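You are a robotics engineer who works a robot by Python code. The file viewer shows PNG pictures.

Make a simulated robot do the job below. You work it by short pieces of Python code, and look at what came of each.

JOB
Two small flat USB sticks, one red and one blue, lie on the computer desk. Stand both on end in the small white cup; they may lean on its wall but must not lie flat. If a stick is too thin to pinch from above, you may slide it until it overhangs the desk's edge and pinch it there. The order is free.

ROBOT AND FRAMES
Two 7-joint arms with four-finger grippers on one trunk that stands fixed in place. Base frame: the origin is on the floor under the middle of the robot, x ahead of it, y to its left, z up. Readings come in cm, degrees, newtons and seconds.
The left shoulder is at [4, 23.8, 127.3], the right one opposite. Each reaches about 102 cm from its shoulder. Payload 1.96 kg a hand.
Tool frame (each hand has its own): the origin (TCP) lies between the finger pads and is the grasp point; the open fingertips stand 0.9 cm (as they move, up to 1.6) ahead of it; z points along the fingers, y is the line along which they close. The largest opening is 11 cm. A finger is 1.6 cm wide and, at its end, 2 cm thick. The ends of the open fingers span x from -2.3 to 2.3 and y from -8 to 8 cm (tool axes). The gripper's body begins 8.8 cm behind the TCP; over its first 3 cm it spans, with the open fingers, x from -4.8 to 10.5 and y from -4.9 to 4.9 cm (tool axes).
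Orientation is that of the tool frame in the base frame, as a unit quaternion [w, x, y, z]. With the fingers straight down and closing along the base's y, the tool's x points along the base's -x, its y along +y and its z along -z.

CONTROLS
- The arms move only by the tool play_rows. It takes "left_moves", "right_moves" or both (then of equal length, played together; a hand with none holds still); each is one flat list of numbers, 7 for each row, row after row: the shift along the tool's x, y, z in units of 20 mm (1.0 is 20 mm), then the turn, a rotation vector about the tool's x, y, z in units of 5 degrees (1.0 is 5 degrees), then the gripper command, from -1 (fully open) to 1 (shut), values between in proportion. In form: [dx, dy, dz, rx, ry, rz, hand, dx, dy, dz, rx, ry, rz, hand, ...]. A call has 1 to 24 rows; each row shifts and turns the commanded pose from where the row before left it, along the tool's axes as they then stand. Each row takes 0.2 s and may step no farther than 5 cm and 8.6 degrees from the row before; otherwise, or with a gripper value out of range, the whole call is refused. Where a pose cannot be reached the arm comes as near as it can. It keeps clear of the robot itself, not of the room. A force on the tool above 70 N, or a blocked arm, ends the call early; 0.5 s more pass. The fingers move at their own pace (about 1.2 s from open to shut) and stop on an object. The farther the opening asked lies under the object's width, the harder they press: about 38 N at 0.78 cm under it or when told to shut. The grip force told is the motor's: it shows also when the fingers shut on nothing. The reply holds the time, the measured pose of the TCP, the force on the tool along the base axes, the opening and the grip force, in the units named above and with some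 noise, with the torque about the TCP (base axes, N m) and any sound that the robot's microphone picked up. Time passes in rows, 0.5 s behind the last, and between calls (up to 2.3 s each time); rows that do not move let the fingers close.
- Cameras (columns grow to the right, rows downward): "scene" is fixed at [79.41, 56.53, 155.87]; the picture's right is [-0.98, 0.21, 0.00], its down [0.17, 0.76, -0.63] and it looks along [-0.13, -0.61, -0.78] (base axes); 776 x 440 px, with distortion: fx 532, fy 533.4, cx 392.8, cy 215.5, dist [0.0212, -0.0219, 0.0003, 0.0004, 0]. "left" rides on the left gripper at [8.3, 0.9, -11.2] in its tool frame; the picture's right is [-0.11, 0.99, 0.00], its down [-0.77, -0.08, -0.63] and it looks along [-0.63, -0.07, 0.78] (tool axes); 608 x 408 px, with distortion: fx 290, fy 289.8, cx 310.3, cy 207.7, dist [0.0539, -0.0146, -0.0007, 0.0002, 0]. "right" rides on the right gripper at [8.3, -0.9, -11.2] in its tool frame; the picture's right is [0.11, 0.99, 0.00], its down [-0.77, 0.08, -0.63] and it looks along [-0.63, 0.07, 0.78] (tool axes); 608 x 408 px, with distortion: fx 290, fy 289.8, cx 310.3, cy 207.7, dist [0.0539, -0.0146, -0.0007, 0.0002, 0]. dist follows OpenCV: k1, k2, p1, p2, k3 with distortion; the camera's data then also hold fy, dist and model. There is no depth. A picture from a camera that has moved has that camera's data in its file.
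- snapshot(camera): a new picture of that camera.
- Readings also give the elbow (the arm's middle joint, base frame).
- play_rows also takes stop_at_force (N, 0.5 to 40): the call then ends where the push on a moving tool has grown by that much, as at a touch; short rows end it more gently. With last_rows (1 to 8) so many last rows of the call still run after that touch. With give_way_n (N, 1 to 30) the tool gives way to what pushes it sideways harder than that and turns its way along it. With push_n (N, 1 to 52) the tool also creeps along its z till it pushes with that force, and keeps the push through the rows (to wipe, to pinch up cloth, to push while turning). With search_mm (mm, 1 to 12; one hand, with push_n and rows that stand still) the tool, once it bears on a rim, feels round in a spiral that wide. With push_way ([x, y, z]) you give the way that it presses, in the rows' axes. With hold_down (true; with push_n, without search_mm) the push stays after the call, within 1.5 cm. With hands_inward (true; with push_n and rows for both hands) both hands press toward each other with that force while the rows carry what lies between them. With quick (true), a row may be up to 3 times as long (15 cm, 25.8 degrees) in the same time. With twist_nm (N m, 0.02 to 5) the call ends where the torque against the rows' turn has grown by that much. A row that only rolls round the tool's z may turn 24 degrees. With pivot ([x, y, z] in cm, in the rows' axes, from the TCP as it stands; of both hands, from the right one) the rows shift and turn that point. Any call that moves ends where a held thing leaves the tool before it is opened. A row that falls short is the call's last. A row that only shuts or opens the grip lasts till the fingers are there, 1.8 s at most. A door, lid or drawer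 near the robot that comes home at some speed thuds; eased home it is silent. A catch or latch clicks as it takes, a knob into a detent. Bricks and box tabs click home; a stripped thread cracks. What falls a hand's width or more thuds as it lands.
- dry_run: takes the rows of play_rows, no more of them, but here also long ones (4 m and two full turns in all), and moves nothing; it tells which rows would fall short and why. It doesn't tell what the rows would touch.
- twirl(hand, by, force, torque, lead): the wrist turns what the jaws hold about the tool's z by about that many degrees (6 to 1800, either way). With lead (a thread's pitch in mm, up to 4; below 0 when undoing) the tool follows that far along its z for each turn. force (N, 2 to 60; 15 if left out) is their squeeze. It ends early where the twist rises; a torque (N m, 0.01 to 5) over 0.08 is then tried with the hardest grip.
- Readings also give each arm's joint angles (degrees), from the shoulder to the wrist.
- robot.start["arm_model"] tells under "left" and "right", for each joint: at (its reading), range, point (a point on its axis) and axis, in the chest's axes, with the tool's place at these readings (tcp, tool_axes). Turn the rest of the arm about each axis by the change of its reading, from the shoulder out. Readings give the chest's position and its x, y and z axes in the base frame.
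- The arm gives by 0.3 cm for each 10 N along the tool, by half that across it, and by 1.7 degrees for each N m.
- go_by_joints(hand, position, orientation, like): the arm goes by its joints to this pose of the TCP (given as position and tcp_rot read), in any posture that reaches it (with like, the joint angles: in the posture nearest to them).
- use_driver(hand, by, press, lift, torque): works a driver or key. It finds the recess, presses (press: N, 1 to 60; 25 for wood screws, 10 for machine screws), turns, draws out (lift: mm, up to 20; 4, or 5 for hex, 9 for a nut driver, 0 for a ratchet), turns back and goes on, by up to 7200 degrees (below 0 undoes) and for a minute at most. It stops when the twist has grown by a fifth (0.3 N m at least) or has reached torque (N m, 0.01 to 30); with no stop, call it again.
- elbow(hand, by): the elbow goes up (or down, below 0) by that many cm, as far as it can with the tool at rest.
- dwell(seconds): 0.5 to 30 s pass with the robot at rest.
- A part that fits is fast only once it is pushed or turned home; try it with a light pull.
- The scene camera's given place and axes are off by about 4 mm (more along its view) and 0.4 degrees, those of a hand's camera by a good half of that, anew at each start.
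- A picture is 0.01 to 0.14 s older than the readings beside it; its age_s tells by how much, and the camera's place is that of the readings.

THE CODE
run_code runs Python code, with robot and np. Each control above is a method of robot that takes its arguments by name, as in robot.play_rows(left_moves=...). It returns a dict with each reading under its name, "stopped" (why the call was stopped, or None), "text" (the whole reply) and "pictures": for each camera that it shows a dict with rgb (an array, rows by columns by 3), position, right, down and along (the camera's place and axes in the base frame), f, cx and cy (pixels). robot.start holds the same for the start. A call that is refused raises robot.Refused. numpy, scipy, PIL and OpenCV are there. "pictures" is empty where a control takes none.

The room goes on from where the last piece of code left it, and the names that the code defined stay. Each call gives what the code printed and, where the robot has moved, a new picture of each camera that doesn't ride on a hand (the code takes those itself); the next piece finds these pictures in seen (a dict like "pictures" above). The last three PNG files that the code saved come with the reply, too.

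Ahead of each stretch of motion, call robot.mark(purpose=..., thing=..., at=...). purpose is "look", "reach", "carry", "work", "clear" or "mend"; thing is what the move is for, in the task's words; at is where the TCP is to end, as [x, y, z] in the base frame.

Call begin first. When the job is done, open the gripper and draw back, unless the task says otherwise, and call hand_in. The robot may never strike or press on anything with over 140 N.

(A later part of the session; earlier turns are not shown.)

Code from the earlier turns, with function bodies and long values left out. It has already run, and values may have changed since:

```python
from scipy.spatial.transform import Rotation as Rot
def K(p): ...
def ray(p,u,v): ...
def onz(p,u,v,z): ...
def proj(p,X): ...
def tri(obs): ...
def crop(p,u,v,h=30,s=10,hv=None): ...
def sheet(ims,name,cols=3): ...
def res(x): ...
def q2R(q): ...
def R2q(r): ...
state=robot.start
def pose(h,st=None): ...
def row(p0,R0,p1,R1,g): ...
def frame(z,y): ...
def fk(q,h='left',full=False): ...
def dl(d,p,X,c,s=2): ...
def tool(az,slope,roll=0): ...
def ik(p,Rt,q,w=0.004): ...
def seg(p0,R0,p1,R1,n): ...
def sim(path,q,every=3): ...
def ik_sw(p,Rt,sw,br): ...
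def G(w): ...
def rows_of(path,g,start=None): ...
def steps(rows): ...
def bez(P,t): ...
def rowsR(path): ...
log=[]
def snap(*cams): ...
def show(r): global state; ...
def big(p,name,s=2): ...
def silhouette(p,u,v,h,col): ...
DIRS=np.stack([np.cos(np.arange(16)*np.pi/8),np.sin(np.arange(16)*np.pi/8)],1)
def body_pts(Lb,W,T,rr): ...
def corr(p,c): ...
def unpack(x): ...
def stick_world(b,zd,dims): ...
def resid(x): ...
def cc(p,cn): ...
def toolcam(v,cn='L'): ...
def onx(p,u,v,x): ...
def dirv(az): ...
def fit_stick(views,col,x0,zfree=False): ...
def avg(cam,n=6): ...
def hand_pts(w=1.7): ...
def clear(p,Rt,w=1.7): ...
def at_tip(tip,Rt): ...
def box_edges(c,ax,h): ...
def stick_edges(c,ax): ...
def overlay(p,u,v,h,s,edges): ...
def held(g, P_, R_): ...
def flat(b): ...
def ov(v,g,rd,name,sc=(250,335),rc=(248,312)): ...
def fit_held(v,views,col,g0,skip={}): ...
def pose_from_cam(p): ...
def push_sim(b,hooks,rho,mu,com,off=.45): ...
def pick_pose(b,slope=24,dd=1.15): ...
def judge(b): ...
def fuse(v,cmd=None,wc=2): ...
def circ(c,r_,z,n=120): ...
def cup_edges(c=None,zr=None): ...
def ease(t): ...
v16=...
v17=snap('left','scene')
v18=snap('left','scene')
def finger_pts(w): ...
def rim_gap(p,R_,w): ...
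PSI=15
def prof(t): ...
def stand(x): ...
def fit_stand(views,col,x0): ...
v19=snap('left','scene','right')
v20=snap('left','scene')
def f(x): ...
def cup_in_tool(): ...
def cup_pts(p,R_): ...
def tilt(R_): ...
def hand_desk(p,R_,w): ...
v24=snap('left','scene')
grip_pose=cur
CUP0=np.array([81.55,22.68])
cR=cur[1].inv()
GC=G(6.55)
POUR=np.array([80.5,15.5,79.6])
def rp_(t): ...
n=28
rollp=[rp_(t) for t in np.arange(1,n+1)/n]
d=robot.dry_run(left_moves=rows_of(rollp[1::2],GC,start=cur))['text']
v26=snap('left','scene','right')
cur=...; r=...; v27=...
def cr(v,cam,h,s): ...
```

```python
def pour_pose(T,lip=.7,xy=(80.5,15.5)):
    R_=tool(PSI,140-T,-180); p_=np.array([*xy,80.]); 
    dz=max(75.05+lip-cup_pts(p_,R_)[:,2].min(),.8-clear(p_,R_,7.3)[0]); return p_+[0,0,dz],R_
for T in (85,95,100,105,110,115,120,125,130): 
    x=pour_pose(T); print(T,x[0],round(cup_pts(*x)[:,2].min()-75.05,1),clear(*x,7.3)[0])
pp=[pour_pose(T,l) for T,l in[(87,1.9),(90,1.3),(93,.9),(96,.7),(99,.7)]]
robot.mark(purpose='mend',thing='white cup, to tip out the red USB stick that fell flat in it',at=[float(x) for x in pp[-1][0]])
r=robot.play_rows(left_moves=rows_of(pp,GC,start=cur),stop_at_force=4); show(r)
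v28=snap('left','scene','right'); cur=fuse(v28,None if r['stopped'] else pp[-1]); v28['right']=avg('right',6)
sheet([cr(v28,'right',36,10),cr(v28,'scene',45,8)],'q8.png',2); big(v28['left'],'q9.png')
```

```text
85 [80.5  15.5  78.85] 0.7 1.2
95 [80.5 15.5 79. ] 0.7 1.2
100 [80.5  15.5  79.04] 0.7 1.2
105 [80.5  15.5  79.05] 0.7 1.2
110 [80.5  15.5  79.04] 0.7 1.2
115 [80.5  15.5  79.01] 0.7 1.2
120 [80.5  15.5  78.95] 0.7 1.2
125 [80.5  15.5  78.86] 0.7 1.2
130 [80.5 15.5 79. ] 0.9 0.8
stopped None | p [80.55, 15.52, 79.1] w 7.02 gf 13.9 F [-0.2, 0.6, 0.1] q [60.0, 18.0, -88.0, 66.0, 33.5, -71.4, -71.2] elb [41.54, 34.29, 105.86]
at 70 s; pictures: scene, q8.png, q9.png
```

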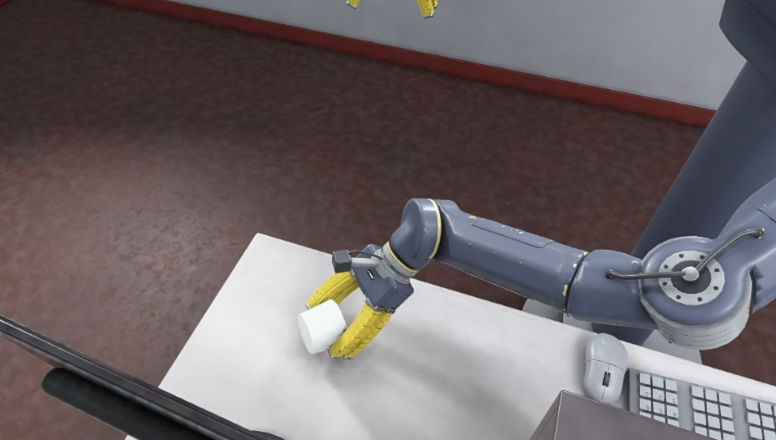

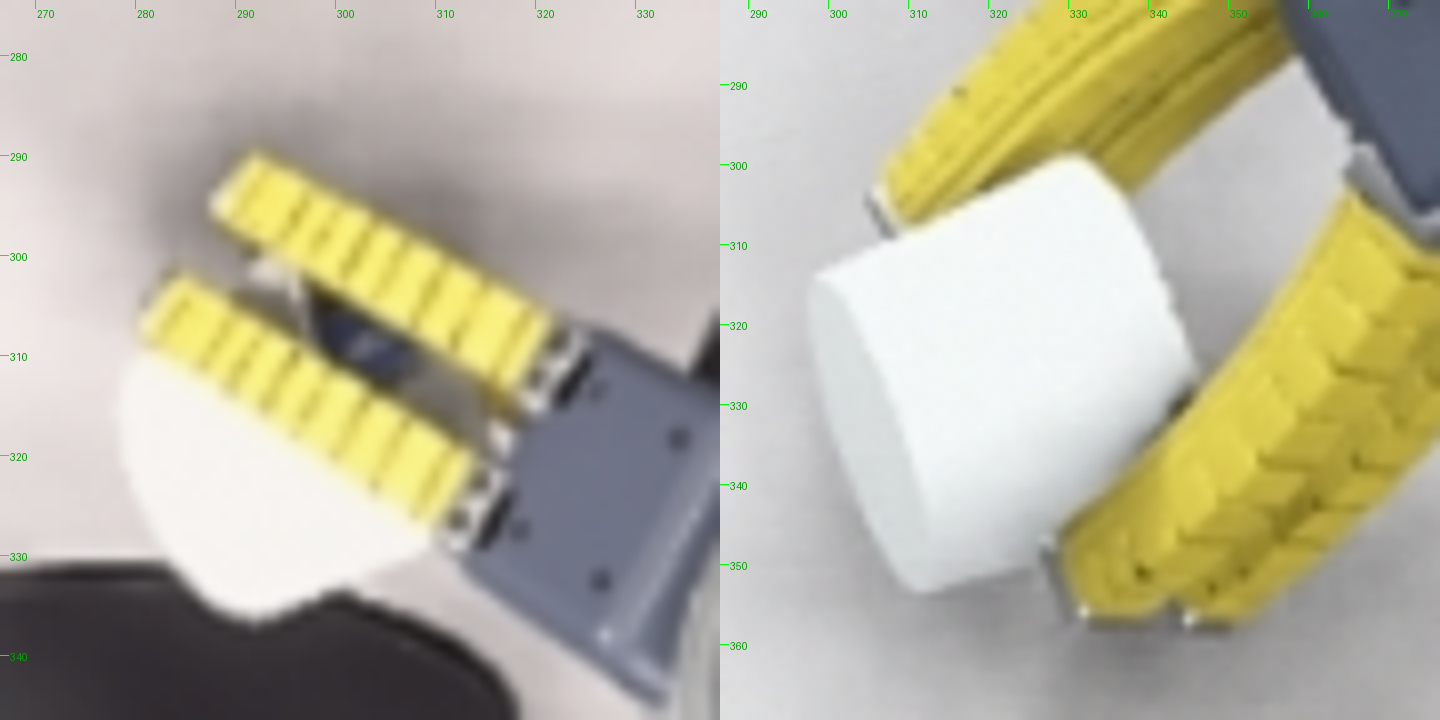

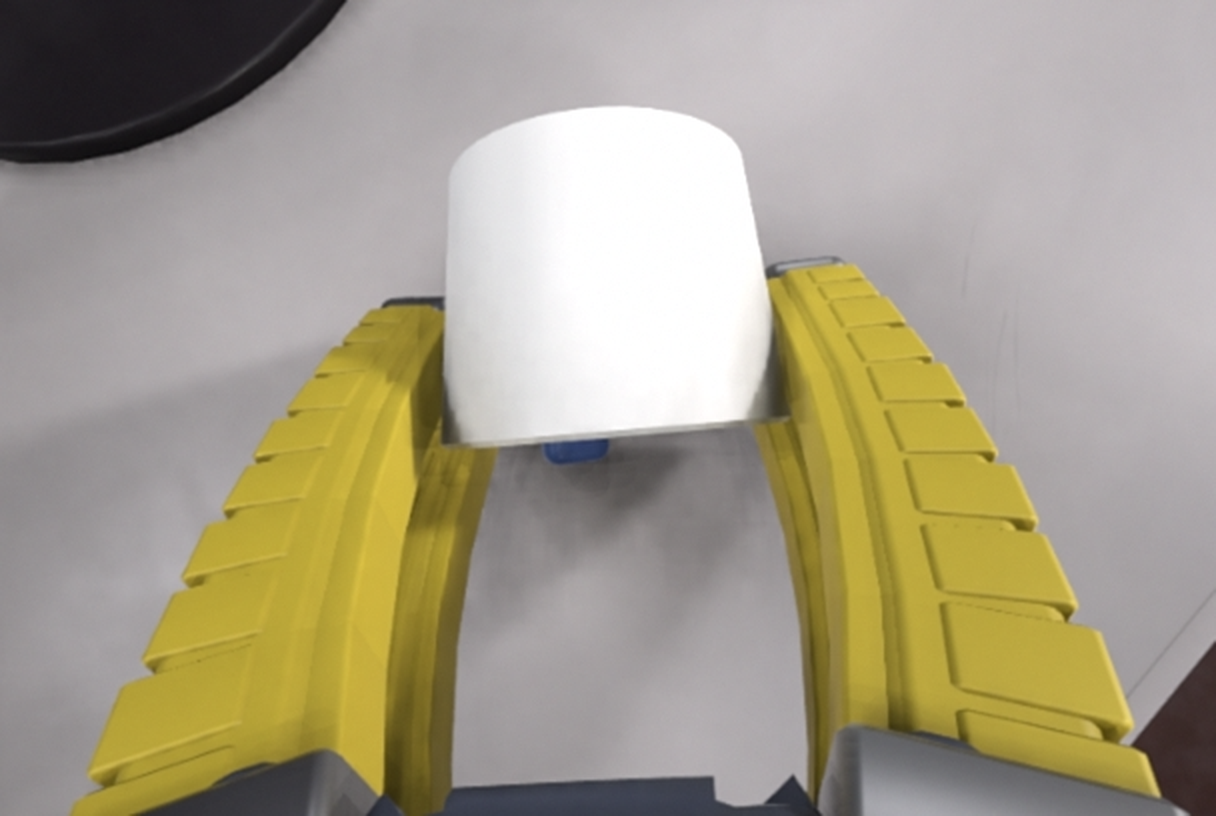

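```python
def counts(p):
    a=p['rgb'][212:380,235:390].astype(float); s_=a.sum(2)+60
    return int(((a[...,2]-a[...,0])/s_>.12).sum()),int((((a[...,0]-a[...,1])/s_>.15)).sum())
print(counts(v28['left'])); T=99; b0=counts(v28['left'])[0]
while T<124:
    pp=[pour_pose(T+d_) for d_ in (2,4)]; T+=4
    r=robot.play_rows(left_moves=rows_of(pp,GC,start=cur),stop_at_force=4); show(r)
    v29=snap('left','scene','right'); cur=fuse(v29,None if r['stopped'] else pp[-1],wc=4); c_=counts(v29['left']); print(T,c_)
    if r['stopped'] or c_[1]>15 or c_[0]>b0+120: break
sheet([cr(v29,'right',36,10),cr(v29,'scene',45,8)],'r1.png',2); big(v29['left'],'r2.png')
```

```text
(275, 0)
stopped None | p [80.42, 15.56, 78.89] w 7.02 gf 14.2 F [-0.2, 0.3, -0.7] q [58.9, 18.1, -88.5, 66.6, 27.6, -71.5, -67.7] elb [41.04, 34.36, 104.96]
103 (353, 0)
stopped None | p [80.51, 15.37, 79.17] w 7.02 gf 14.0 F [0.2, 0.2, -0.7] q [57.9, 17.7, -89.0, 66.6, 22.4, -72.4, -64.4] elb [40.55, 34.11, 104.52]
107 (1499, 3022)
at 72 s; pictures: scene, r1.png, r2.png
```

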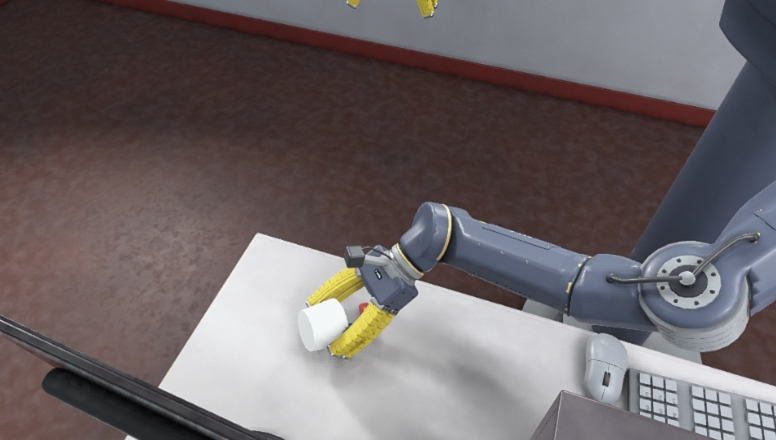

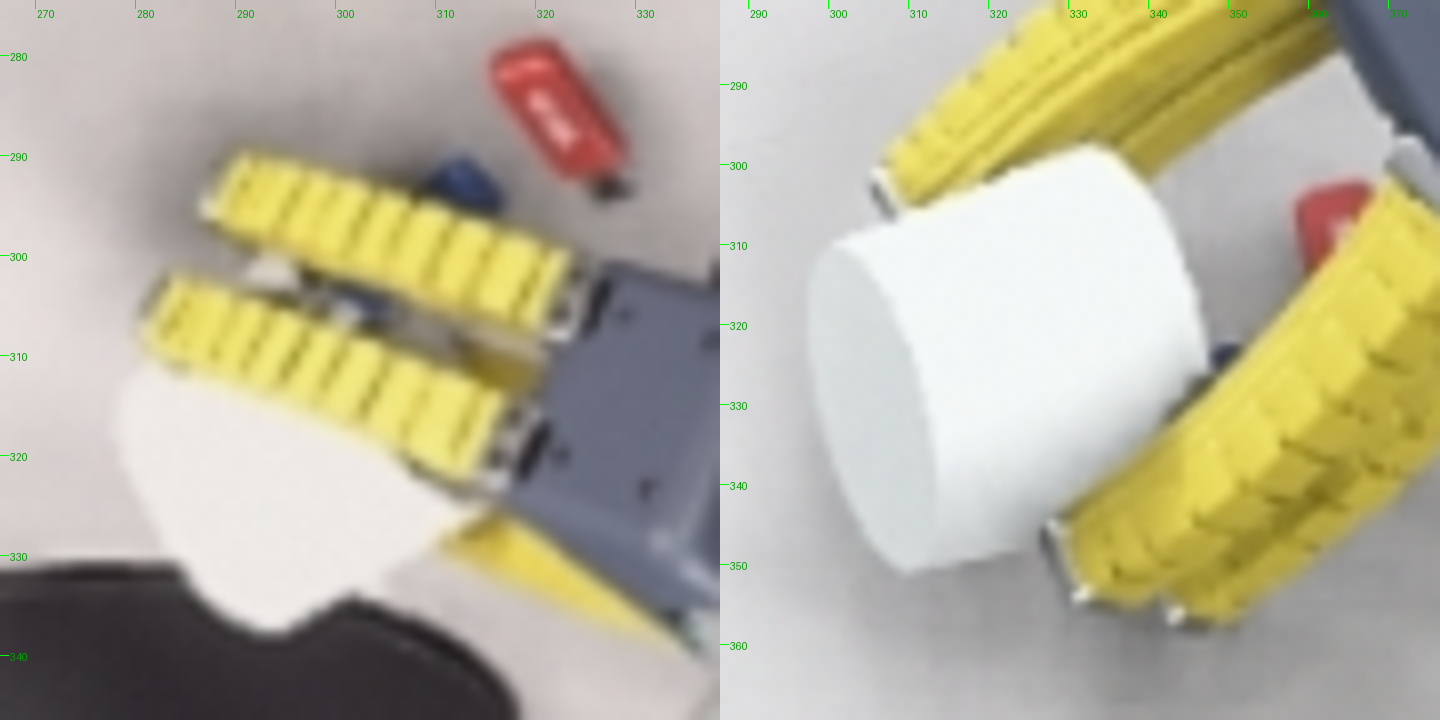

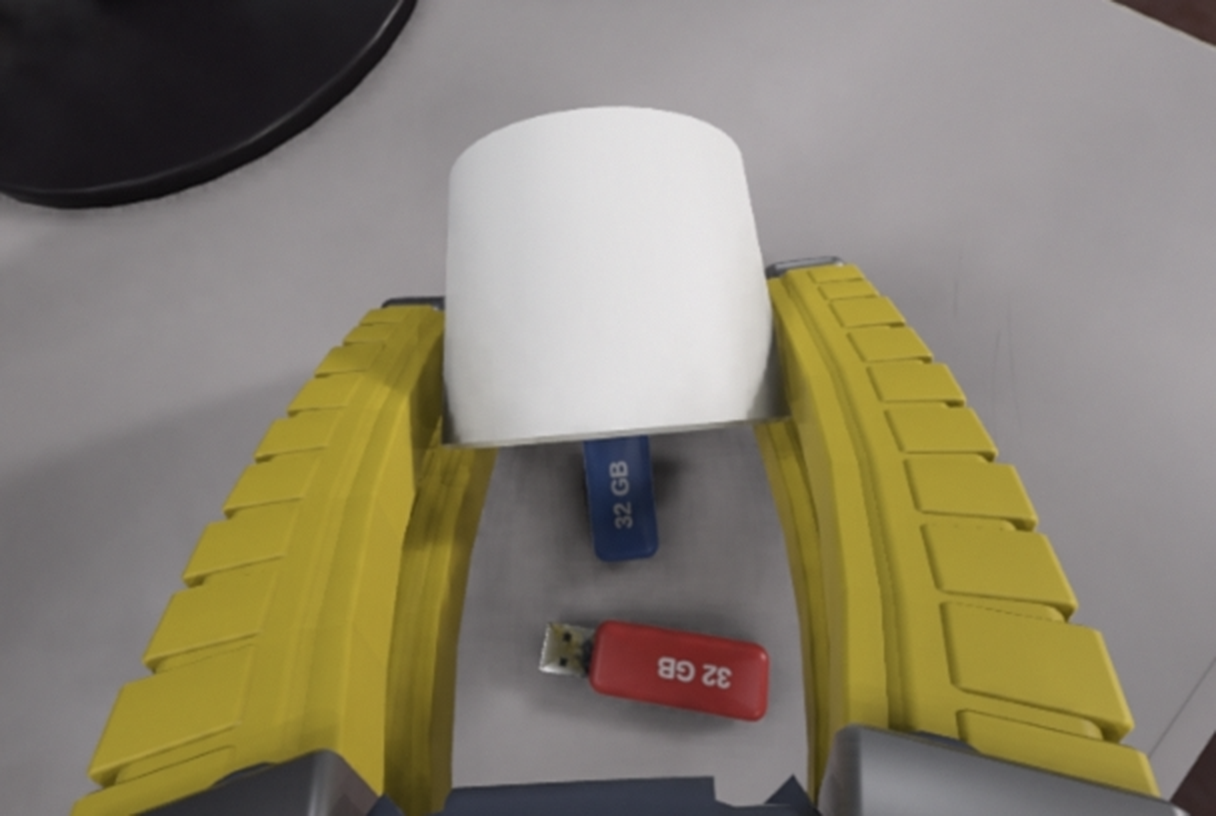

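```python
try:
    import mujoco; print('mujoco')
except Exception as e: print('no mujoco')
def drop(rho,lam,h,mu,e,tc,lc,vt=0.,wt=0.,Rw=3.33,Tend=.9,dt=1e-4):
    """2-D, vectorised. lean wall at +x. foot at rho, h over the floor, lean lam (deg). lc: foot to centre of mass"""
    rho,lam,h,mu,e,tc,lc,vt,wt,Rw=np.broadcast_arrays(*[np.array(a,float) for a in(rho,lam,h,mu,e,tc,lc,vt,wt,Rw)])
    k2=2.3; th=np.radians(lam); x=rho+lc*np.sin(th); z=h+lc*np.cos(th)
    vx=vt.copy();vz=0*x;om=wt.copy()
    K_=(np.pi/tc)**2; le=np.log(np.maximum(e,.02)); zt=-le/np.sqrt(np.pi**2+le**2); D_=2*zt*np.sqrt(K_)
    pts=[(0,.225),(0,-.225),(1.3,.425),(1.3,-.425),(5.75,.425),(5.75,-.425)]
    tw=.125; nw=np.array([1,-tw])/np.hypot(1,tw)
    for it in range(int(Tend/dt)):
        s_,c_=np.sin(th),np.cos(th); Fx=0*x;Fz=0*x-981;M=0*x
        def con(rx,rz,nx,nz,pen):
            nonlocal Fx,Fz,M
            ux=vx+om*rz;uz=vz-om*rx; vn=ux*nx+uz*nz; vtg=ux*nz-uz*nx
            N=np.where(pen>0,np.maximum(K_*pen-D_*vn,0),0)*.6
            Tg=-np.clip(vtg*1200,-mu*N,mu*N)
            fx=N*nx+Tg*nz;fz=N*nz-Tg*nx; Fx=Fx+fx;Fz=Fz+fz;M=M+rz*fx-rx*fz
        for a,b in pts:
            rx=(a-lc)*s_+b*c_; rz=(a-lc)*c_-b*s_
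            con(rx,rz,0.,1.,-(z+rz))
            sg=np.sign(x+rx); pen=(np.abs(x+rx)-(Rw-tw*(5.2-(z+rz))))*nw[0]
            con(rx,rz,-sg*nw[0],-nw[1],np.where((z+rz<5.2)&(pen<.3),pen,-1))
        for sg in(1,-1):
            rx=sg*Rw-x;rz=5.2-z; a=rx*s_+rz*c_+lc; b=(rx*c_-rz*s_)*sg
            con(rx,rz,-sg*c_,sg*s_,np.where((a>1.3)&(a<5.75)&(b>0),.425-b,-1))
        vx=vx+Fx*dt;vz=vz+Fz*dt;om=om+M/k2*dt; x=x+vx*dt;z=z+vz*dt;th=th+om*dt
    return x-lc*np.sin(th),np.degrees(th)
rs=np.random.RandomState(1); N_=1500
PAR=dict(mu=rs.uniform(.3,.5,N_),e=rs.uniform(.02,.65,N_),tc=np.exp(rs.uniform(np.log(.004),np.log(.04),N_)),lc=rs.uniform(2.8,3.3,N_),Rw=rs.uniform(3.15,3.38,N_))
fl=rs.uniform(0,1,N_)**2*12   # forward flick of the top along the tool's z, cm/s
import time;t_=time.time()
def flick(hz): return dict(vt=fl*hz*.27,wt=fl*hz*.3)
B=drop(1.32+rs.randn(N_)*.12,14.4+rs.randn(N_),1.55,**PAR,**flick(.17))
Rd=drop(1.2+rs.randn(N_)*.12,16+rs.randn(N_),1.95,**PAR,**flick(-.64))
print(time.time()-t_)
okB=(B[1]>8)&(B[1]<14); okR=Rd[1]<-40
print(okB.mean(),okR.mean(),(okB&okR).sum())
for k in PAR: print(k,np.percentile(PAR[k][okB&okR],[10,50,90]) if (okB&okR).any() else None)
print(np.percentile(fl[okB&okR],[10,50,90]) if (okB&okR).any() else None)
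for lo,hi in[(0,.15),(.15,.3),(.3,.45),(.45,.65)]:
    m=(PAR['e']>lo)&(PAR['e']<hi); print(lo,hi,np.percentile(B[1][m],[10,50,90]),np.percentile(Rd[1][m],[10,50,90]))
```

```text
mujoco
34.22627878189087
0.2966666666666667 0.016666666666666666 9
mu [0.32 0.39 0.47]
e [0.51 0.61 0.63]
tc [0.   0.01 0.02]
lc [2.89 3.   3.18]
Rw [3.17 3.3  3.36]
[0.08 0.7  6.72]
0 0.15 [14.14 16.5  18.24] [14.   16.5  18.54]
0.15 0.3 [13.46 15.7  18.19] [13.12 15.54 17.94]
0.3 0.45 [11.62 15.21 17.96] [10.64 13.67 17.61]
0.45 0.65 [ 7.83 13.39 17.25] [ 7.24 11.05 16.15]
at 72 s; pictures: none, as the robot has not moved
```

```python
import os; print(mujoco.__version__,os.cpu_count())
def make(P,two=False):
    n=P['n']; g_=''
    for i in range(n):
        a=2*np.pi*(i+P['ph'])/n; tl=np.arctan(.118); rm=.0312+.0015+P['dr']
        q=R2q(Rot.from_euler('z',a)*Rot.from_euler('y',tl))
        g_+=f'<geom type="box" size=".0015 {.0375*np.tan(np.pi/n)} .0277" pos="{rm*np.cos(a)} {rm*np.sin(a)} .0277" quat="{" ".join(map(str,q))}" mass="{P["mc"]*.8/n}"/>'
    g_+=f'<geom type="{P["fl"]}" size="{".031 .0015" if P["fl"]=="cylinder" else ".024 .024 .0015"}" pos="0 0 .0015" mass="{P["mc"]*.2}"/>'
    st=lambda nm:f'<body name="{nm}" pos="0 0 .3"><freejoint/><geom type="box" size=".00425 .009 .0222" pos="0 0 .0353" mass="{.008*(1-P["pf"])}"/><geom type="box" size=".00225 .006 .00655" pos="0 0 .00655" mass="{.008*P["pf"]}"/></body>'
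    xml=f'''<mujoco><option timestep="{P['dt']}" cone="{P['cone']}" impratio="{P['imp']}" integrator="implicitfast"/>
    <default><geom friction="{P['mu']} .005 .0001" solref="{P['tc']} {P['zt']}" solimp="{P['d0']} .99 .001"/></default>
    <worldbody><geom type="plane" size="1 1 .1"/><body name="cup"><freejoint/>{g_}</body>{st('a')}{st('b') if two else ''}</worldbody></mujoco>'''
    return mujoco.MjModel.from_xml_string(xml)
def setstick(d,k,rho,side,lam,sl,h,az=0):
    R_=Rot.from_euler('z',az,degrees=True)
    d.qpos[7+7*k:10+7*k]=R_.apply([rho/100,side/100,.003+h/100]); d.qpos[10+7*k:14+7*k]=R2q(R_*Rot.from_euler('x',sl,degrees=True)*Rot.from_euler('y',lam,degrees=True))
def outcome(d,k=0):
    q=d.qpos[7+7*k:14+7*k]; up=q2R(q[3:]).apply([0,0,1]); f=(q[:2]-d.qpos[:2])*100
    return np.r_[f,np.degrees(np.arccos(up[2])),np.degrees(np.arctan2(up[1],up[0]))]
def run(m,rho,lam,h,rs,fl=0,T=1.0):
    d=mujoco.MjData(m); setstick(d,0,rho+rs.randn()*.12,rs.randn()*.1,lam+rs.randn()*1.2,rs.randn()*1.2,h)
    d.qvel[6:8]=rs.randn(2)*.01; d.qvel[9:12]=rs.randn(3)*.4; d.qvel[10]+=fl*.3; d.qvel[6]-=fl*.007
    mujoco.mj_step(m,d,int(T/m.opt.timestep)); return outcome(d)
def sample(rs):
    dt=rs.choice([.001,.002])
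    return dict(n=rs.choice([10,12,16,20]),ph=rs.rand(),dr=rs.uniform(-.001,0),mc=rs.uniform(.02,.1),fl=rs.choice(['cylinder','cylinder','box']),pf=rs.uniform(.1,.25),dt=dt,cone=rs.choice(['elliptic','elliptic','pyramidal']),imp=rs.choice([1,3,10]),mu=rs.uniform(.3,.48),tc=max(2*dt,np.exp(rs.uniform(np.log(.003),np.log(.02)))),zt=rs.choice([1,1,.7,.5,.3,.2]),d0=rs.choice([.9,.95]))
rs=np.random.RandomState(2); t_=time.time(); RES=[]
while time.time()-t_<45:
    P=sample(rs); m=make(P)
    b=np.array([run(m,1.32,14.4,1.55,rs) for _ in range(3)]); rd=np.array([run(m,1.2,16,1.95,rs) for _ in range(3)])
    RES.append((P,b,rd))
print(len(RES))
for key in('zt','fl','cone'):
    for v_ in sorted(set(x[0][key] for x in RES)):
        s_=[x for x in RES if x[0][key]==v_]; b=np.concatenate([x[1] for x in s_]); rd=np.concatenate([x[2] for x in s_])
        print(key,v_,len(s_),'blue flat',(b[:,2]>45).mean().round(2),'red flat',(rd[:,2]>45).mean().round(2),'blue foot',np.percentile(b[:,0],[10,50,90]),'side',np.percentile(np.abs(b[:,1]),[50,90]))
```

```text
3.10.0 2
211
zt 0.2 27 blue flat 0.58 red flat 0.75 blue foot [-3.88  2.17 11.02] side [ 0.58 36.78]
zt 0.3 36 blue flat 0.32 red flat 0.31 blue foot [1.3  1.97 2.7 ] side [0.33 4.67]
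zt 0.5 45 blue flat 0.07 red flat 0.08 blue foot [1.31 1.56 1.93] side [0.12 0.34]
zt 0.7 27 blue flat 0.01 red flat 0.02 blue foot [1.19 1.42 1.65] side [0.07 0.18]
zt 1.0 76 blue flat 0.01 red flat 0.02 blue foot [1.13 1.36 1.56] side [0.07 0.2 ]
fl box 60 blue flat 0.19 red flat 0.22 blue foot [1.1  1.51 2.74] side [0.14 4.49]
fl cylinder 151 blue flat 0.13 red flat 0.16 blue foot [1.2  1.48 2.32] side [0.11 0.65]
cone elliptic 141 blue flat 0.15 red flat 0.17 blue foot [1.16 1.48 2.55] side [0.11 0.69]
cone pyramidal 70 blue flat 0.15 red flat 0.18 blue foot [1.22 1.51 2.35] side [0.13 1.06]
at 72 s; pictures: none, as the robot has not moved
```

```python
rs=np.random.RandomState(3); t_=time.time(); GOOD=[]
while time.time()-t_<50:
    P=sample(rs); P['zt']=rs.uniform(.25,.7); m=make(P)
    rd=np.array([run(m,1.2,16,1.95,rs,T=.7) for _ in range(3)])
    if not (rd[:,2]>45).any(): continue
    b=np.array([run(m,1.32,14.4,1.55,rs,T=.7) for _ in range(4)])
    if ((b[:,2]<15)&(b[:,0]>1.5)).any() and (b[:,2]>45).sum()<=2: GOOD.append((P,m))
print(len(GOOD),np.percentile([g_[0]['zt'] for g_ in GOOD],[10,50,90]))
```

```text
90 [0.28 0.38 0.59]
at 72 s; pictures: none, as the robot has not moved
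```

```python
def score(rho,lam,h,n=60,fl=0):
    o=np.array([run(GOOD[i%len(GOOD)][1],rho,lam,h,rs,fl=fl,T=.8) for i in range(n)]); ok=o[:,2]<40
    return 'flat %.2f'%(1-ok.mean()),np.percentile(o[ok,2],[10,50,90]).round(0)
t_=time.time()
for rho,lam,h in [(1.32,14.4,1.55),(1.2,16,1.95),(1.3,14.4,1.2),(1.0,10,1.3),(1.0,14,1.2),(1.0,18,1.2),(.6,10,1.3),(.6,15,1.2),(.6,20,1.2),(.6,24,1.2),(.2,20,1.2),(1.2,18,.7),(1.2,18,.3)]:
    print(rho,lam,h,score(rho,lam,h))
print(time.time()-t_)
```

```text
1.32 14.4 1.55 ('flat 0.20', array([ 8., 12., 16.]))
1.2 16 1.95 ('flat 0.27', array([ 9., 14., 17.]))
1.3 14.4 1.2 ('flat 0.20', array([10., 14., 17.]))
1.0 10 1.3 ('flat 0.18', array([12., 16., 20.]))
1.0 14 1.2 ('flat 0.07', array([11., 16., 20.]))
1.0 18 1.2 ('flat 0.08', array([13., 16., 20.]))
0.6 10 1.3 ('flat 0.05', array([14., 19., 24.]))
0.6 15 1.2 ('flat 0.02', array([15., 20., 23.]))
0.6 20 1.2 ('flat 0.03', array([17., 21., 24.]))
0.6 24 1.2 ('flat 0.08', array([13., 20., 25.]))
0.2 20 1.2 ('flat 0.07', array([19., 26., 30.]))
1.2 18 0.7 ('flat 0.17', array([11., 15., 19.]))
1.2 18 0.3 ('flat 0.35', array([14., 16., 19.]))
26.30989098548889
at 72 s; pictures: none, as the robot has not moved
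```

```python
for nm,v in [('v16',v16),('v17',v17),('v18',v18),('v19',v19),('v20',v20)]:
    s_=(silhouette(v['scene'],317,371,14,'b')@DIRS.T).max(0); print(nm,s_[[0,1,2,4,8,12]])
for i,v in enumerate(log[-6:]):
    try: print(i,(silhouette(v['left'],295,245,40,'b')@DIRS.T).max(0)[[0,4,8]])
    except Exception as e: print(e)
L29=cc(v29['left'],'L')
rp,e=fit_stick([(L29,340,335,52)],'r',[74.5,13,92]); print('red',rp,e)
print('blue end',onz(L29,313,279,75.5),onz(L29,308,220,76.5))
print('cup low',cup_pts(*cur)[np.argmin(cup_pts(*cur)[:,2])], cur[0])
```

```text
v16 [ 323.08  443.53  496.86  381.42 -310.08 -360.58]
v17 [ 323.08  443.53  496.86  381.25 -310.08 -360.58]
v18 [ 323.08  443.56  496.86  381.42 -310.08 -360.58]
v19 [ 323.08  443.53  496.86  381.58 -310.08 -360.42]
v20 [ 323.08  443.6   496.74  381.25 -310.08 -360.58]
0 [ 302.42  230.25 -270.08]
1 [ 302.75  230.25 -270.92]
2 [ 302.42  230.42 -270.58]
3 [ 303.92  231.75 -271.08]
4 [ 304.92  234.25 -272.08]
5 [ 328.75  280.42 -291.08]
red [74.67 12.92 93.53] [0.31]
blue end [77.06 14.75 75.5 ] [80.05 15.57 76.5 ]
cup low [80.61 15.47 75.75] [80.52 15.47 79.06]
at 72 s; pictures: none, as the robot has not moved
```

```python
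pp=[pour_pose(107+9*min(1,t*1.6),.7+.25*min(1,2*t),xy=np.array([80.5,15.5])+4.2*t*dirv(PSI-5)[:2]) for t in np.arange(1,8)/7]
robot.mark(purpose='mend',thing='white cup, drawn away from under the blue USB stick',at=[float(x) for x in pp[-1][0]])
r=robot.play_rows(left_moves=rows_of(pp,GC,start=cur),stop_at_force=4); show(r)
v30=snap('left','scene','right'); cur=fuse(v30,None if r['stopped'] else pp[-1],wc=4)
sheet([cr(v30,'right',36,10),cr(v30,'scene',45,8)],'s1.png',2); big(v30['left'],'s2.png')
```

```text
stopped None | p [84.66, 16.2, 79.35] w 7.02 gf 14.2 F [0.0, -0.5, -0.4] q [57.9, 13.3, -91.0, 54.3, 8.9, -64.8, -58.6] elb [41.12, 31.02, 103.98]
at 74 s; pictures: scene, s1.png, s2.png
```

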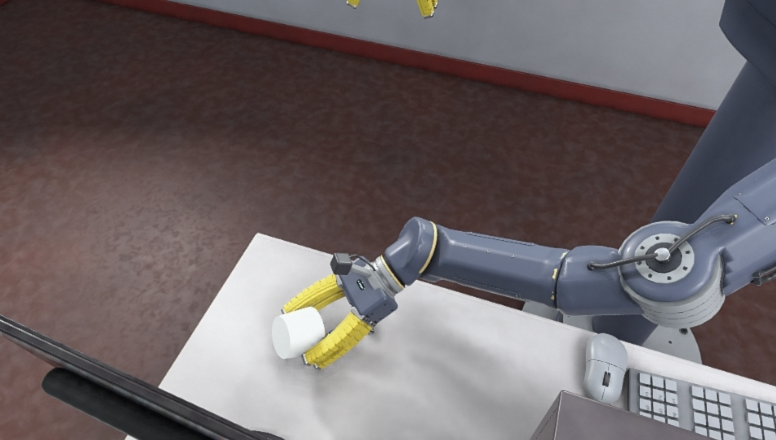

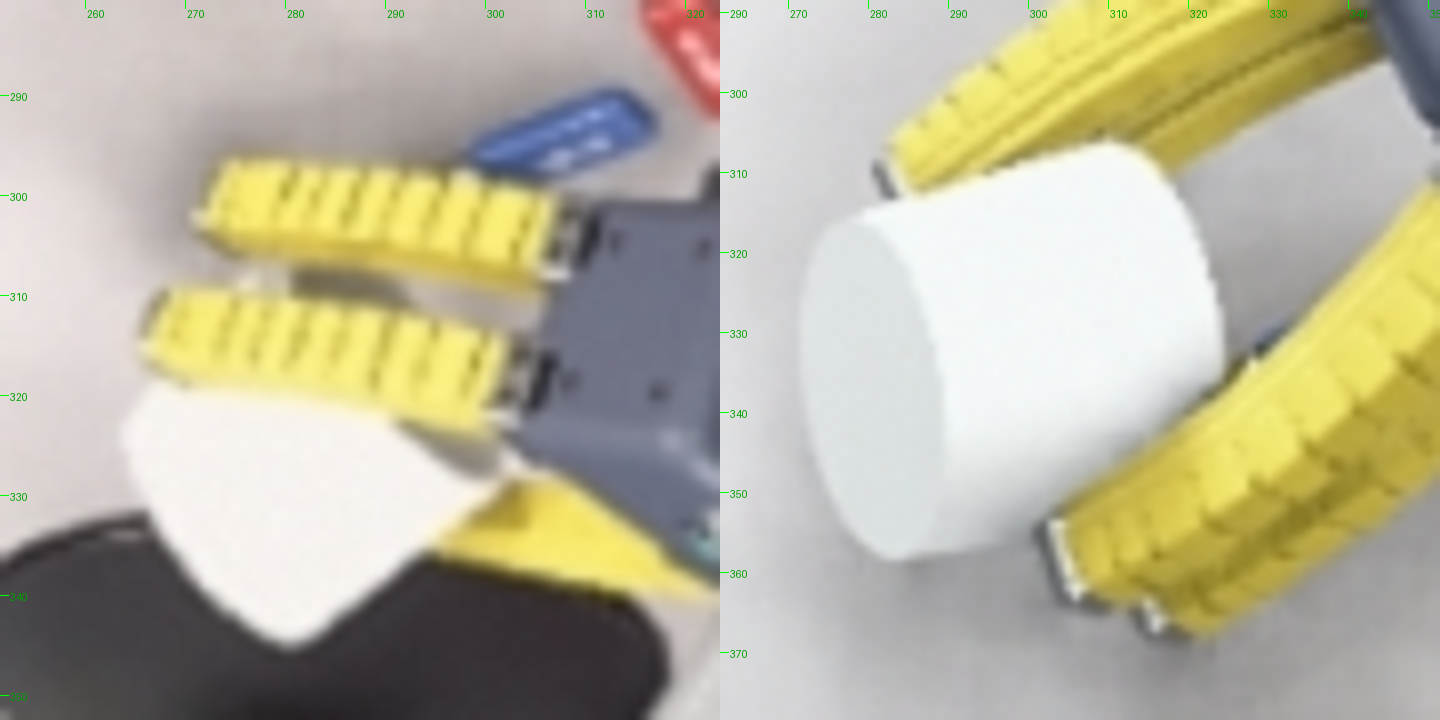

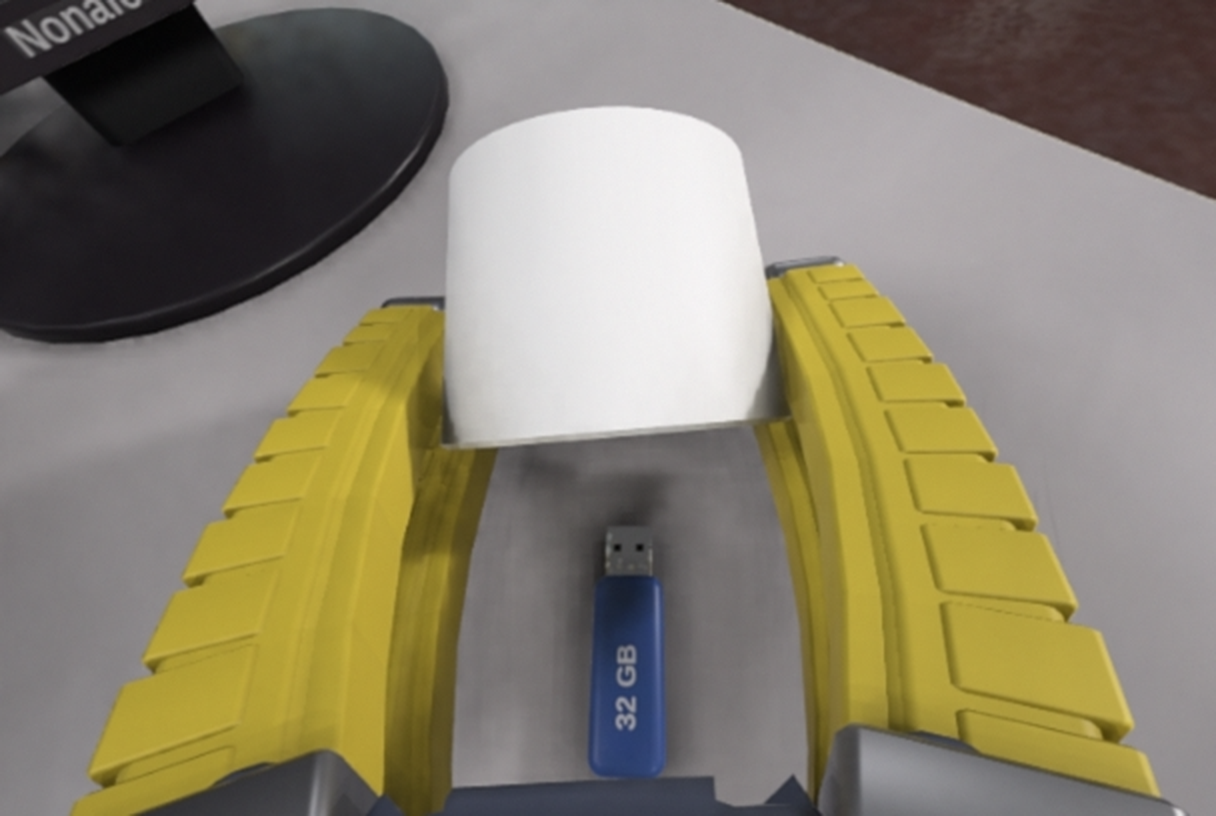

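```python
L30=cc(v30['left'],'L')
b_,e=fit_stick([(L30,314,338,56)],'b',[79,15,10]); print('blue',b_,e)
t_=time.time()
for lam,h in [(12,1.6),(15,1.25),(18,1.3),(21,1.4)]:
    print(lam,h,[(rho,)+score(rho,lam,h,n=135) for rho in (.15,.4,.65)])
print(time.time()-t_)
```

```text
blue [79.06 15.   11.22] [0.47]
12 1.6 [(0.15, 'flat 0.10', array([18., 25., 29.])), (0.4, 'flat 0.10', array([17., 22., 26.])), (0.65, 'flat 0.10', array([14., 19., 24.]))]
15 1.25 [(0.15, 'flat 0.07', array([21., 26., 29.])), (0.4, 'flat 0.01', array([17., 22., 26.])), (0.65, 'flat 0.01', array([14., 19., 23.]))]
18 1.3 [(0.15, 'flat 0.04', array([19., 25., 30.])), (0.4, 'flat 0.07', array([17., 22., 27.])), (0.65, 'flat 0.02', array([15., 19., 23.]))]
21 1.4 [(0.15, 'flat 0.06', array([20., 25., 30.])), (0.4, 'flat 0.03', array([18., 23., 27.])), (0.65, 'flat 0.01', array([15., 20., 24.]))]
59.56397581100464
at 74 s; pictures: none, as the robot has not moved
```

```python
NEWCUP=np.array([79.1,23.7])
setp=grip_pose[0]+np.r_[NEWCUP-CUP0,0]; Rset=tool(PSI,40,-360); n=24
def prof2(t): return np.clip((t-.05)/.95,0,1)
back=[(bez([cur[0],cur[0]+[0,0,7],[80.5,22,87],setp+[0,0,1.3]],t),tool(PSI,24+22*ease(min(1,t*1.6))-6*ease(np.clip(t*3-2,0,1)),-180-180*prof2(t))) for t in np.arange(1,n+1)/n]
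print([(round(cup_pts(*x)[:,2].min()-75.05,1),clear(*x,7.3)[0],clear(*x,7.3)[2]) for x in back[::2]+[back[-1]]])
st_=steps(rows_of(back,0,start=cur)); print(st_)
d=robot.dry_run(left_moves=rows_of(back[1::2]+[(setp,Rset)],GC,start=cur))['text'];print(d)
q=sim(back[3::4]+[(setp,Rset)],np.array(state['left_joint angles']),1)
```

```text
[(np.float64(1.8), np.float64(2.3), np.float64(12.8)), (np.float64(3.3), np.float64(2.6), np.float64(12.8)), (np.float64(4.4), np.float64(2.9), np.float64(13.2)), (np.float64(5.4), np.float64(3.3), np.float64(13.9)), (np.float64(6.2), np.float64(3.8), np.float64(13.6)), (np.float64(5.8), np.float64(4.5), np.float64(12.5)), (np.float64(5.4), np.float64(4.9), np.float64(11.2)), (np.float64(4.8), np.float64(4.6), np.float64(10.3)), (np.float64(4.1), np.float64(4.3), np.float64(9.8)), (np.float64(3.4), np.float64(3.9), np.float64(9.7)), (np.float64(2.6), np.float64(3.6), np.float64(9.2)), (np.float64(1.7), np.float64(3.3), np.float64(8.8)), (np.float64(1.3), np.float64(3.1), np.float64(8.7))]
(np.float64(0.8430855500653741), np.float64(8.19419929769762))
every row is in reach
0 [84.33 16.66 82.24] [ 56.  16. -81.  62.  14. -68. -47.] err 0.00 elb [ 40.  33. 104.] wr [65. 11. 93.]
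1 [83.53 17.79 84.16] [ 53.  18. -67.  67.  23. -73. -31.] err 0.00 elb [ 39.  35. 103.] wr [66. 13. 98.]
2 [82.46 19.34 85.  ] [ 50.  17. -54.  70.  31. -79. -12.] err 0.00 elb [ 38.  35. 101.] wr [ 67.  15. 101.]
3 [81.32 21.05 84.75] [ 44.  16. -42.  72.  29. -83.  11.] err 0.00 elb [36. 34. 98.] wr [ 66.  17. 101.]
4 [80.31 22.64 83.4 ] [ 37.  13. -31.  75.  19. -79.  35.] err 0.00 elb [33. 32. 94.] wr [64. 18. 99.]
5 [79.64 23.85 80.94] [ 32.   8. -21.  74.   9. -71.  57.] err 0.00 elb [30. 29. 92.] wr [63. 19. 96.]
6 [79.64 23.85 79.64] [ 32.   8. -21.  73.   7. -69.  58.] err 0.00 elb [30. 29. 91.] wr [63. 19. 94.]
at 74 s; pictures: scene
```

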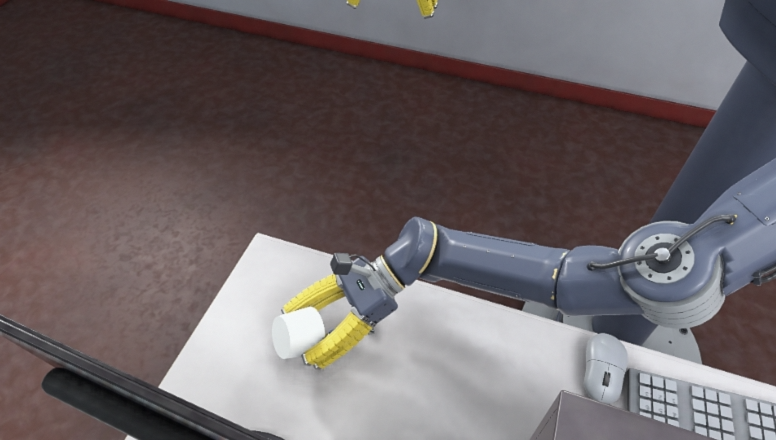

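```python
robot.mark(purpose='mend',thing='white cup, set back upright',at=[float(x) for x in setp])
r=robot.play_rows(left_moves=rows_of(back,GC,start=cur)); show(r)
v31=snap('left','scene'); cur=fuse(v31,None if r['stopped'] else back[-1]); print(cur[0])
if r['stopped'] is None:
    dn=[(setp+[0,0,z],Rset) for z in (.8,.45,.3,.2,.1,0,-.1,-.2,-.3,-.4)]
    r=robot.play_rows(left_moves=rows_of(dn,GC,start=cur),stop_at_force=2.5); show(r)
    v32=snap('left','scene','right'); cur=fuse(v32); print(cur[0])
    sheet([crop(v32['left'],305,170,150,3),crop(v32['scene'],350,345,75,6)],'t1.png',2)
```

```text
stopped None | p [79.63, 24.04, 80.86] w 7.02 gf 14.4 F [-0.5, 0.1, 0.5] q [32.4, 9.6, -23.6, 74.2, 9.4, -71.1, 59.8] elb [29.84, 29.8, 91.65]
[79.65 23.91 80.89]
stopped stopped in row 9 (left hand): the force on the tool changed by as much as was asked; the commanded pose now lies on the row's line, as far along as the tool got | p [79.67, 23.86, 79.66] w 7.02 gf 14.0 F [0.7, 0.1, 0.4] q [32.3, 9.4, -23.8, 72.4, 8.7, -69.0, 60.0] elb [30.02, 29.62, 91.93]
clock: 81.9
left_position: [79.67, 23.86, 79.66]
left_tcp_rot: [0.419, -0.119, 0.899, 0.055]
left_wrist_force: [0.7, 0.1, 0.4]
left_ft_torque: [0.02, 0.01, 0.0]
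left_width: 7.02
left_grasp_force: 14.0
left_joint angles: [32.3, 9.4, -23.8, 72.4, 8.7, -69.0, 60.0]
left_elbow: [30.02, 29.62, 91.93]
right_position: [59.97, -32.99, 104.85]
right_tcp_rot: [0.001, -0.517, 0.856, 0.0]
right_wrist_force: [-0.8, -0.3, -0.1]
right_ft_torque: [-0.01, 0.01, -0.02]
right_width: 11.01
right_grasp_force: 0.0
right_joint angles: [85.0, 50.9, -82.1, 98.7, 126.0, -115.7, 23.8]
right_elbow: [34.47, -56.07, 125.25]
left joints allow a turn about the tool's z of: [310.0, -100.0]
chest position: [0.05, 0.02, 127.29]
chest axes: [[1.0, 0.0, 0.0], [0.0, 1.0, 0.0], [0.0, 0.0, 1.0]]
stopped in row 9 (left hand): the force on the tool changed by as much as was asked; the commanded pose now lies on the row's line, as far along as the tool got
[79.64 23.83 79.58]
at 82 s; pictures: scene, t1.png
```

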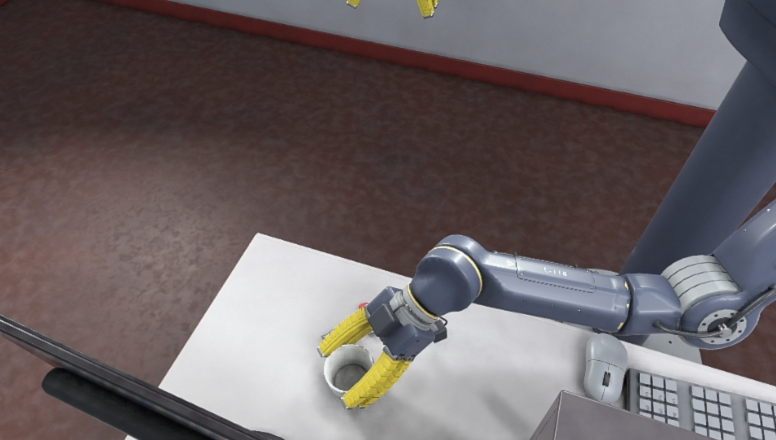

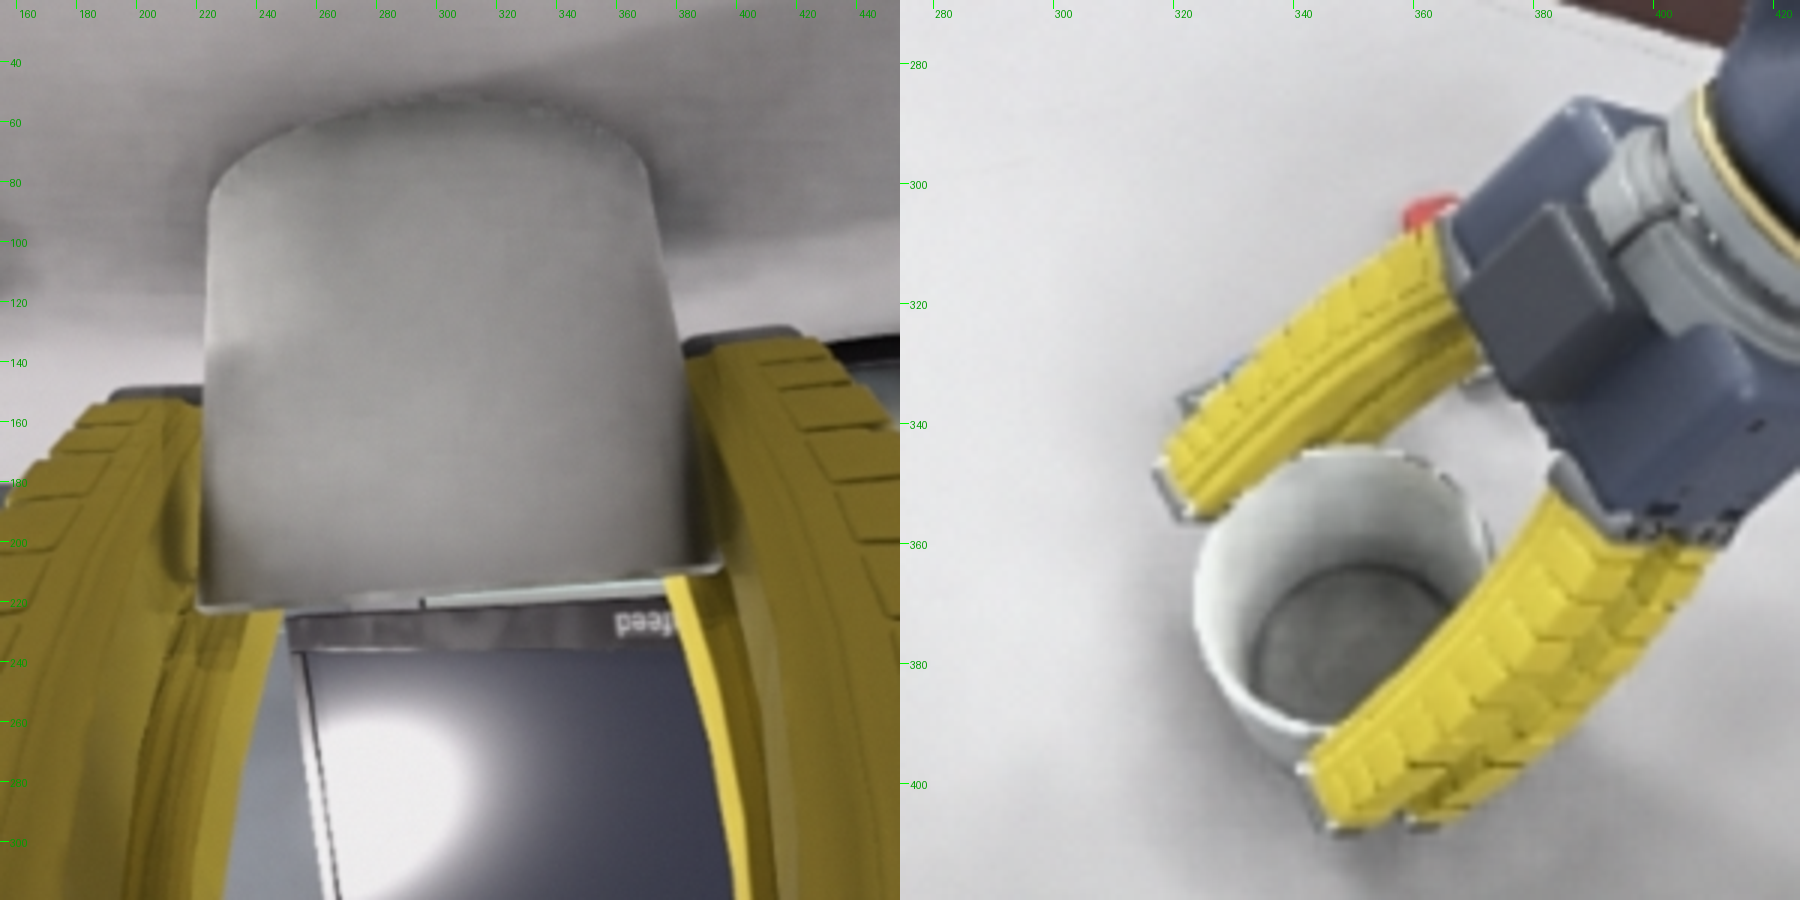

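```python
CUP=NEWCUP.copy()
pg,Rg=pick_pose(b_,21,1.15); pre=pg+[0,0,1.7]; print(pg)
w1=[(cur[0]+d_,tool(PSI,40,-360)) for d_ in np.array([[-.3,-.08,1.0],[-.8,-.22,2.5],[-1.4,-.4,4.0],[-2.0,-.6,5.3]])]
n=22; s0=w1[-1][0]
w2=[(bez([s0,s0+[-2.2,-1,4],[74,14,87],pre+[-.6,-.1,3.5],pre],t),tool(PSI+(b_[2]-PSI)*t,40-19*ease(np.clip(t*1.6-.6,0,1)),-360+180*t)) for t in np.arange(1,n+1)/n]
print([clear(*x,9.3) for x in w1])
for i,x in enumerate(w2):
    if i%2: print(x[0],clear(*x,max(2.9,9.3-i*1.2)))
print(steps(rows_of(w1+w2,0,start=cur)))
print(robot.dry_run(left_moves=rows_of(w1[1::2]+w2[1::2]+[(pg-[0,0,.4],Rg)],G(2.8),start=cur))['text'])
q=sim(w1[1::2]+w2[1::2],np.array(state['left_joint angles']),3)
```

```text
[77.72 14.73 77.73]
[array([2.7, 0.9, 8.3]), array([4.2, 0.9, 8.7]), array([5.7, 1.4, 9.2]), array([7. , 2.5, 9.6])]
[76.89 22.55 86.05] [ 7.   2.9 10.9]
[76.27 21.43 86.71] [ 7.2  3.2 13.5]
[75.83 20.08 86.91] [ 7.7  3.4 15.5]
[75.58 18.69 86.72] [ 7.6  3.7 16.8]
[75.54 17.4  86.21] [ 7.4  3.7 18. ]
[75.7  16.33 85.42] [ 6.6  3.2 18.8]
[76.02 15.52 84.42] [ 5.2  2.6 19.9]
[76.45 15.   83.27] [ 4.   2.  20.2]
[76.94 14.75 82.02] [ 2.9  1.6 19.7]
[77.4  14.69 80.72] [ 2.2  1.5 19.3]
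[77.72 14.73 79.43] [ 1.7  1.5 19.3]
(np.float64(1.6255460620972908), np.float64(8.523947558894745))
every row is in reach
2 [76.89 22.55 86.05] [ 32.  12. -26.  86.  17. -84.  49.] err 0.00 elb [30. 32. 92.] wr [ 60.  18. 101.]
5 [75.58 18.69 86.72] [ 38.  19. -44.  89.  25. -90.  17.] err 0.00 elb [32. 36. 95.] wr [ 59.  15. 101.]
8 [76.02 15.52 84.42] [ 46.  22. -66.  85.  19. -84. -13.] err 0.00 elb [35. 38. 99.] wr [57. 11. 97.]
11 [77.4  14.69 80.72] [ 54.  21. -89.  76.   7. -78. -39.] err 0.00 elb [ 38.  37. 102.] wr [57. 10. 89.]
12 [77.72 14.73 79.43] [ 56.  20. -96.  73.   7. -78. -50.] err 0.00 elb [ 39.  36. 103.] wr [57. 11. 88.]
at 82 s; pictures: scene
```

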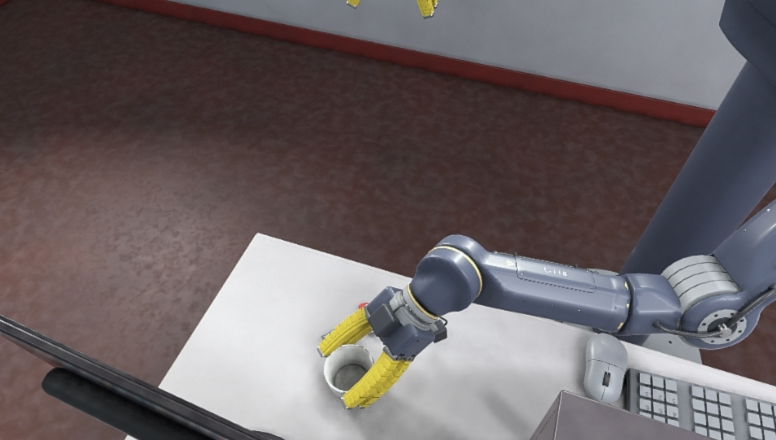

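```python
robot.mark(purpose='clear',thing='white cup',at=[float(x) for x in w1[-1][0]])
r=robot.play_rows(left_moves=[0,0,0,0,0,0,G(9.3)]+rows_of(w1,G(9.3),start=cur)); show(r)
v33=snap('left','scene'); cur=fuse(v33,None if r['stopped'] else w1[-1],wc=1)
if r['stopped'] is None:
    robot.mark(purpose='reach',thing='blue USB stick',at=[float(x) for x in pg])
    r=robot.play_rows(left_moves=rows_of(w2,[G(max(2.8,9.3-1.3*(i+1))) for i in range(len(w2))],start=cur)); show(r)
    v34=snap('left','scene','right'); cur=fuse(v34,None if r['stopped'] else w2[-1],wc=1); print(cur[0])
    L34=cc(v34['left'],'L'); print(fit_stick([(L34,311,212,42)],'b',b_))
    big(v34['left'],'u1.png'); overlay(cc(v34['scene'],'S'),350,350,60,8,cup_edges()).save('u2.png')
```

```text
stopped None | p [77.62, 23.2, 84.89] w 9.37 gf 1.4 F [-0.1, 0.1, -0.6] q [30.8, 8.4, -20.3, 83.3, 12.8, -80.3, 58.8] elb [29.51, 29.22, 91.14]
stopped None | p [77.69, 14.76, 79.42] w 2.96 gf 3.5 F [-1.2, 0.7, -0.7] q [55.7, 20.1, -94.9, 73.0, 7.1, -77.2, -50.6] elb [39.31, 35.88, 103.14]
[77.69 14.74 79.41]
(array([79.15, 14.98, 11.69]), array([0.24]))
at 89 s; pictures: scene, u1.png, u2.png
```

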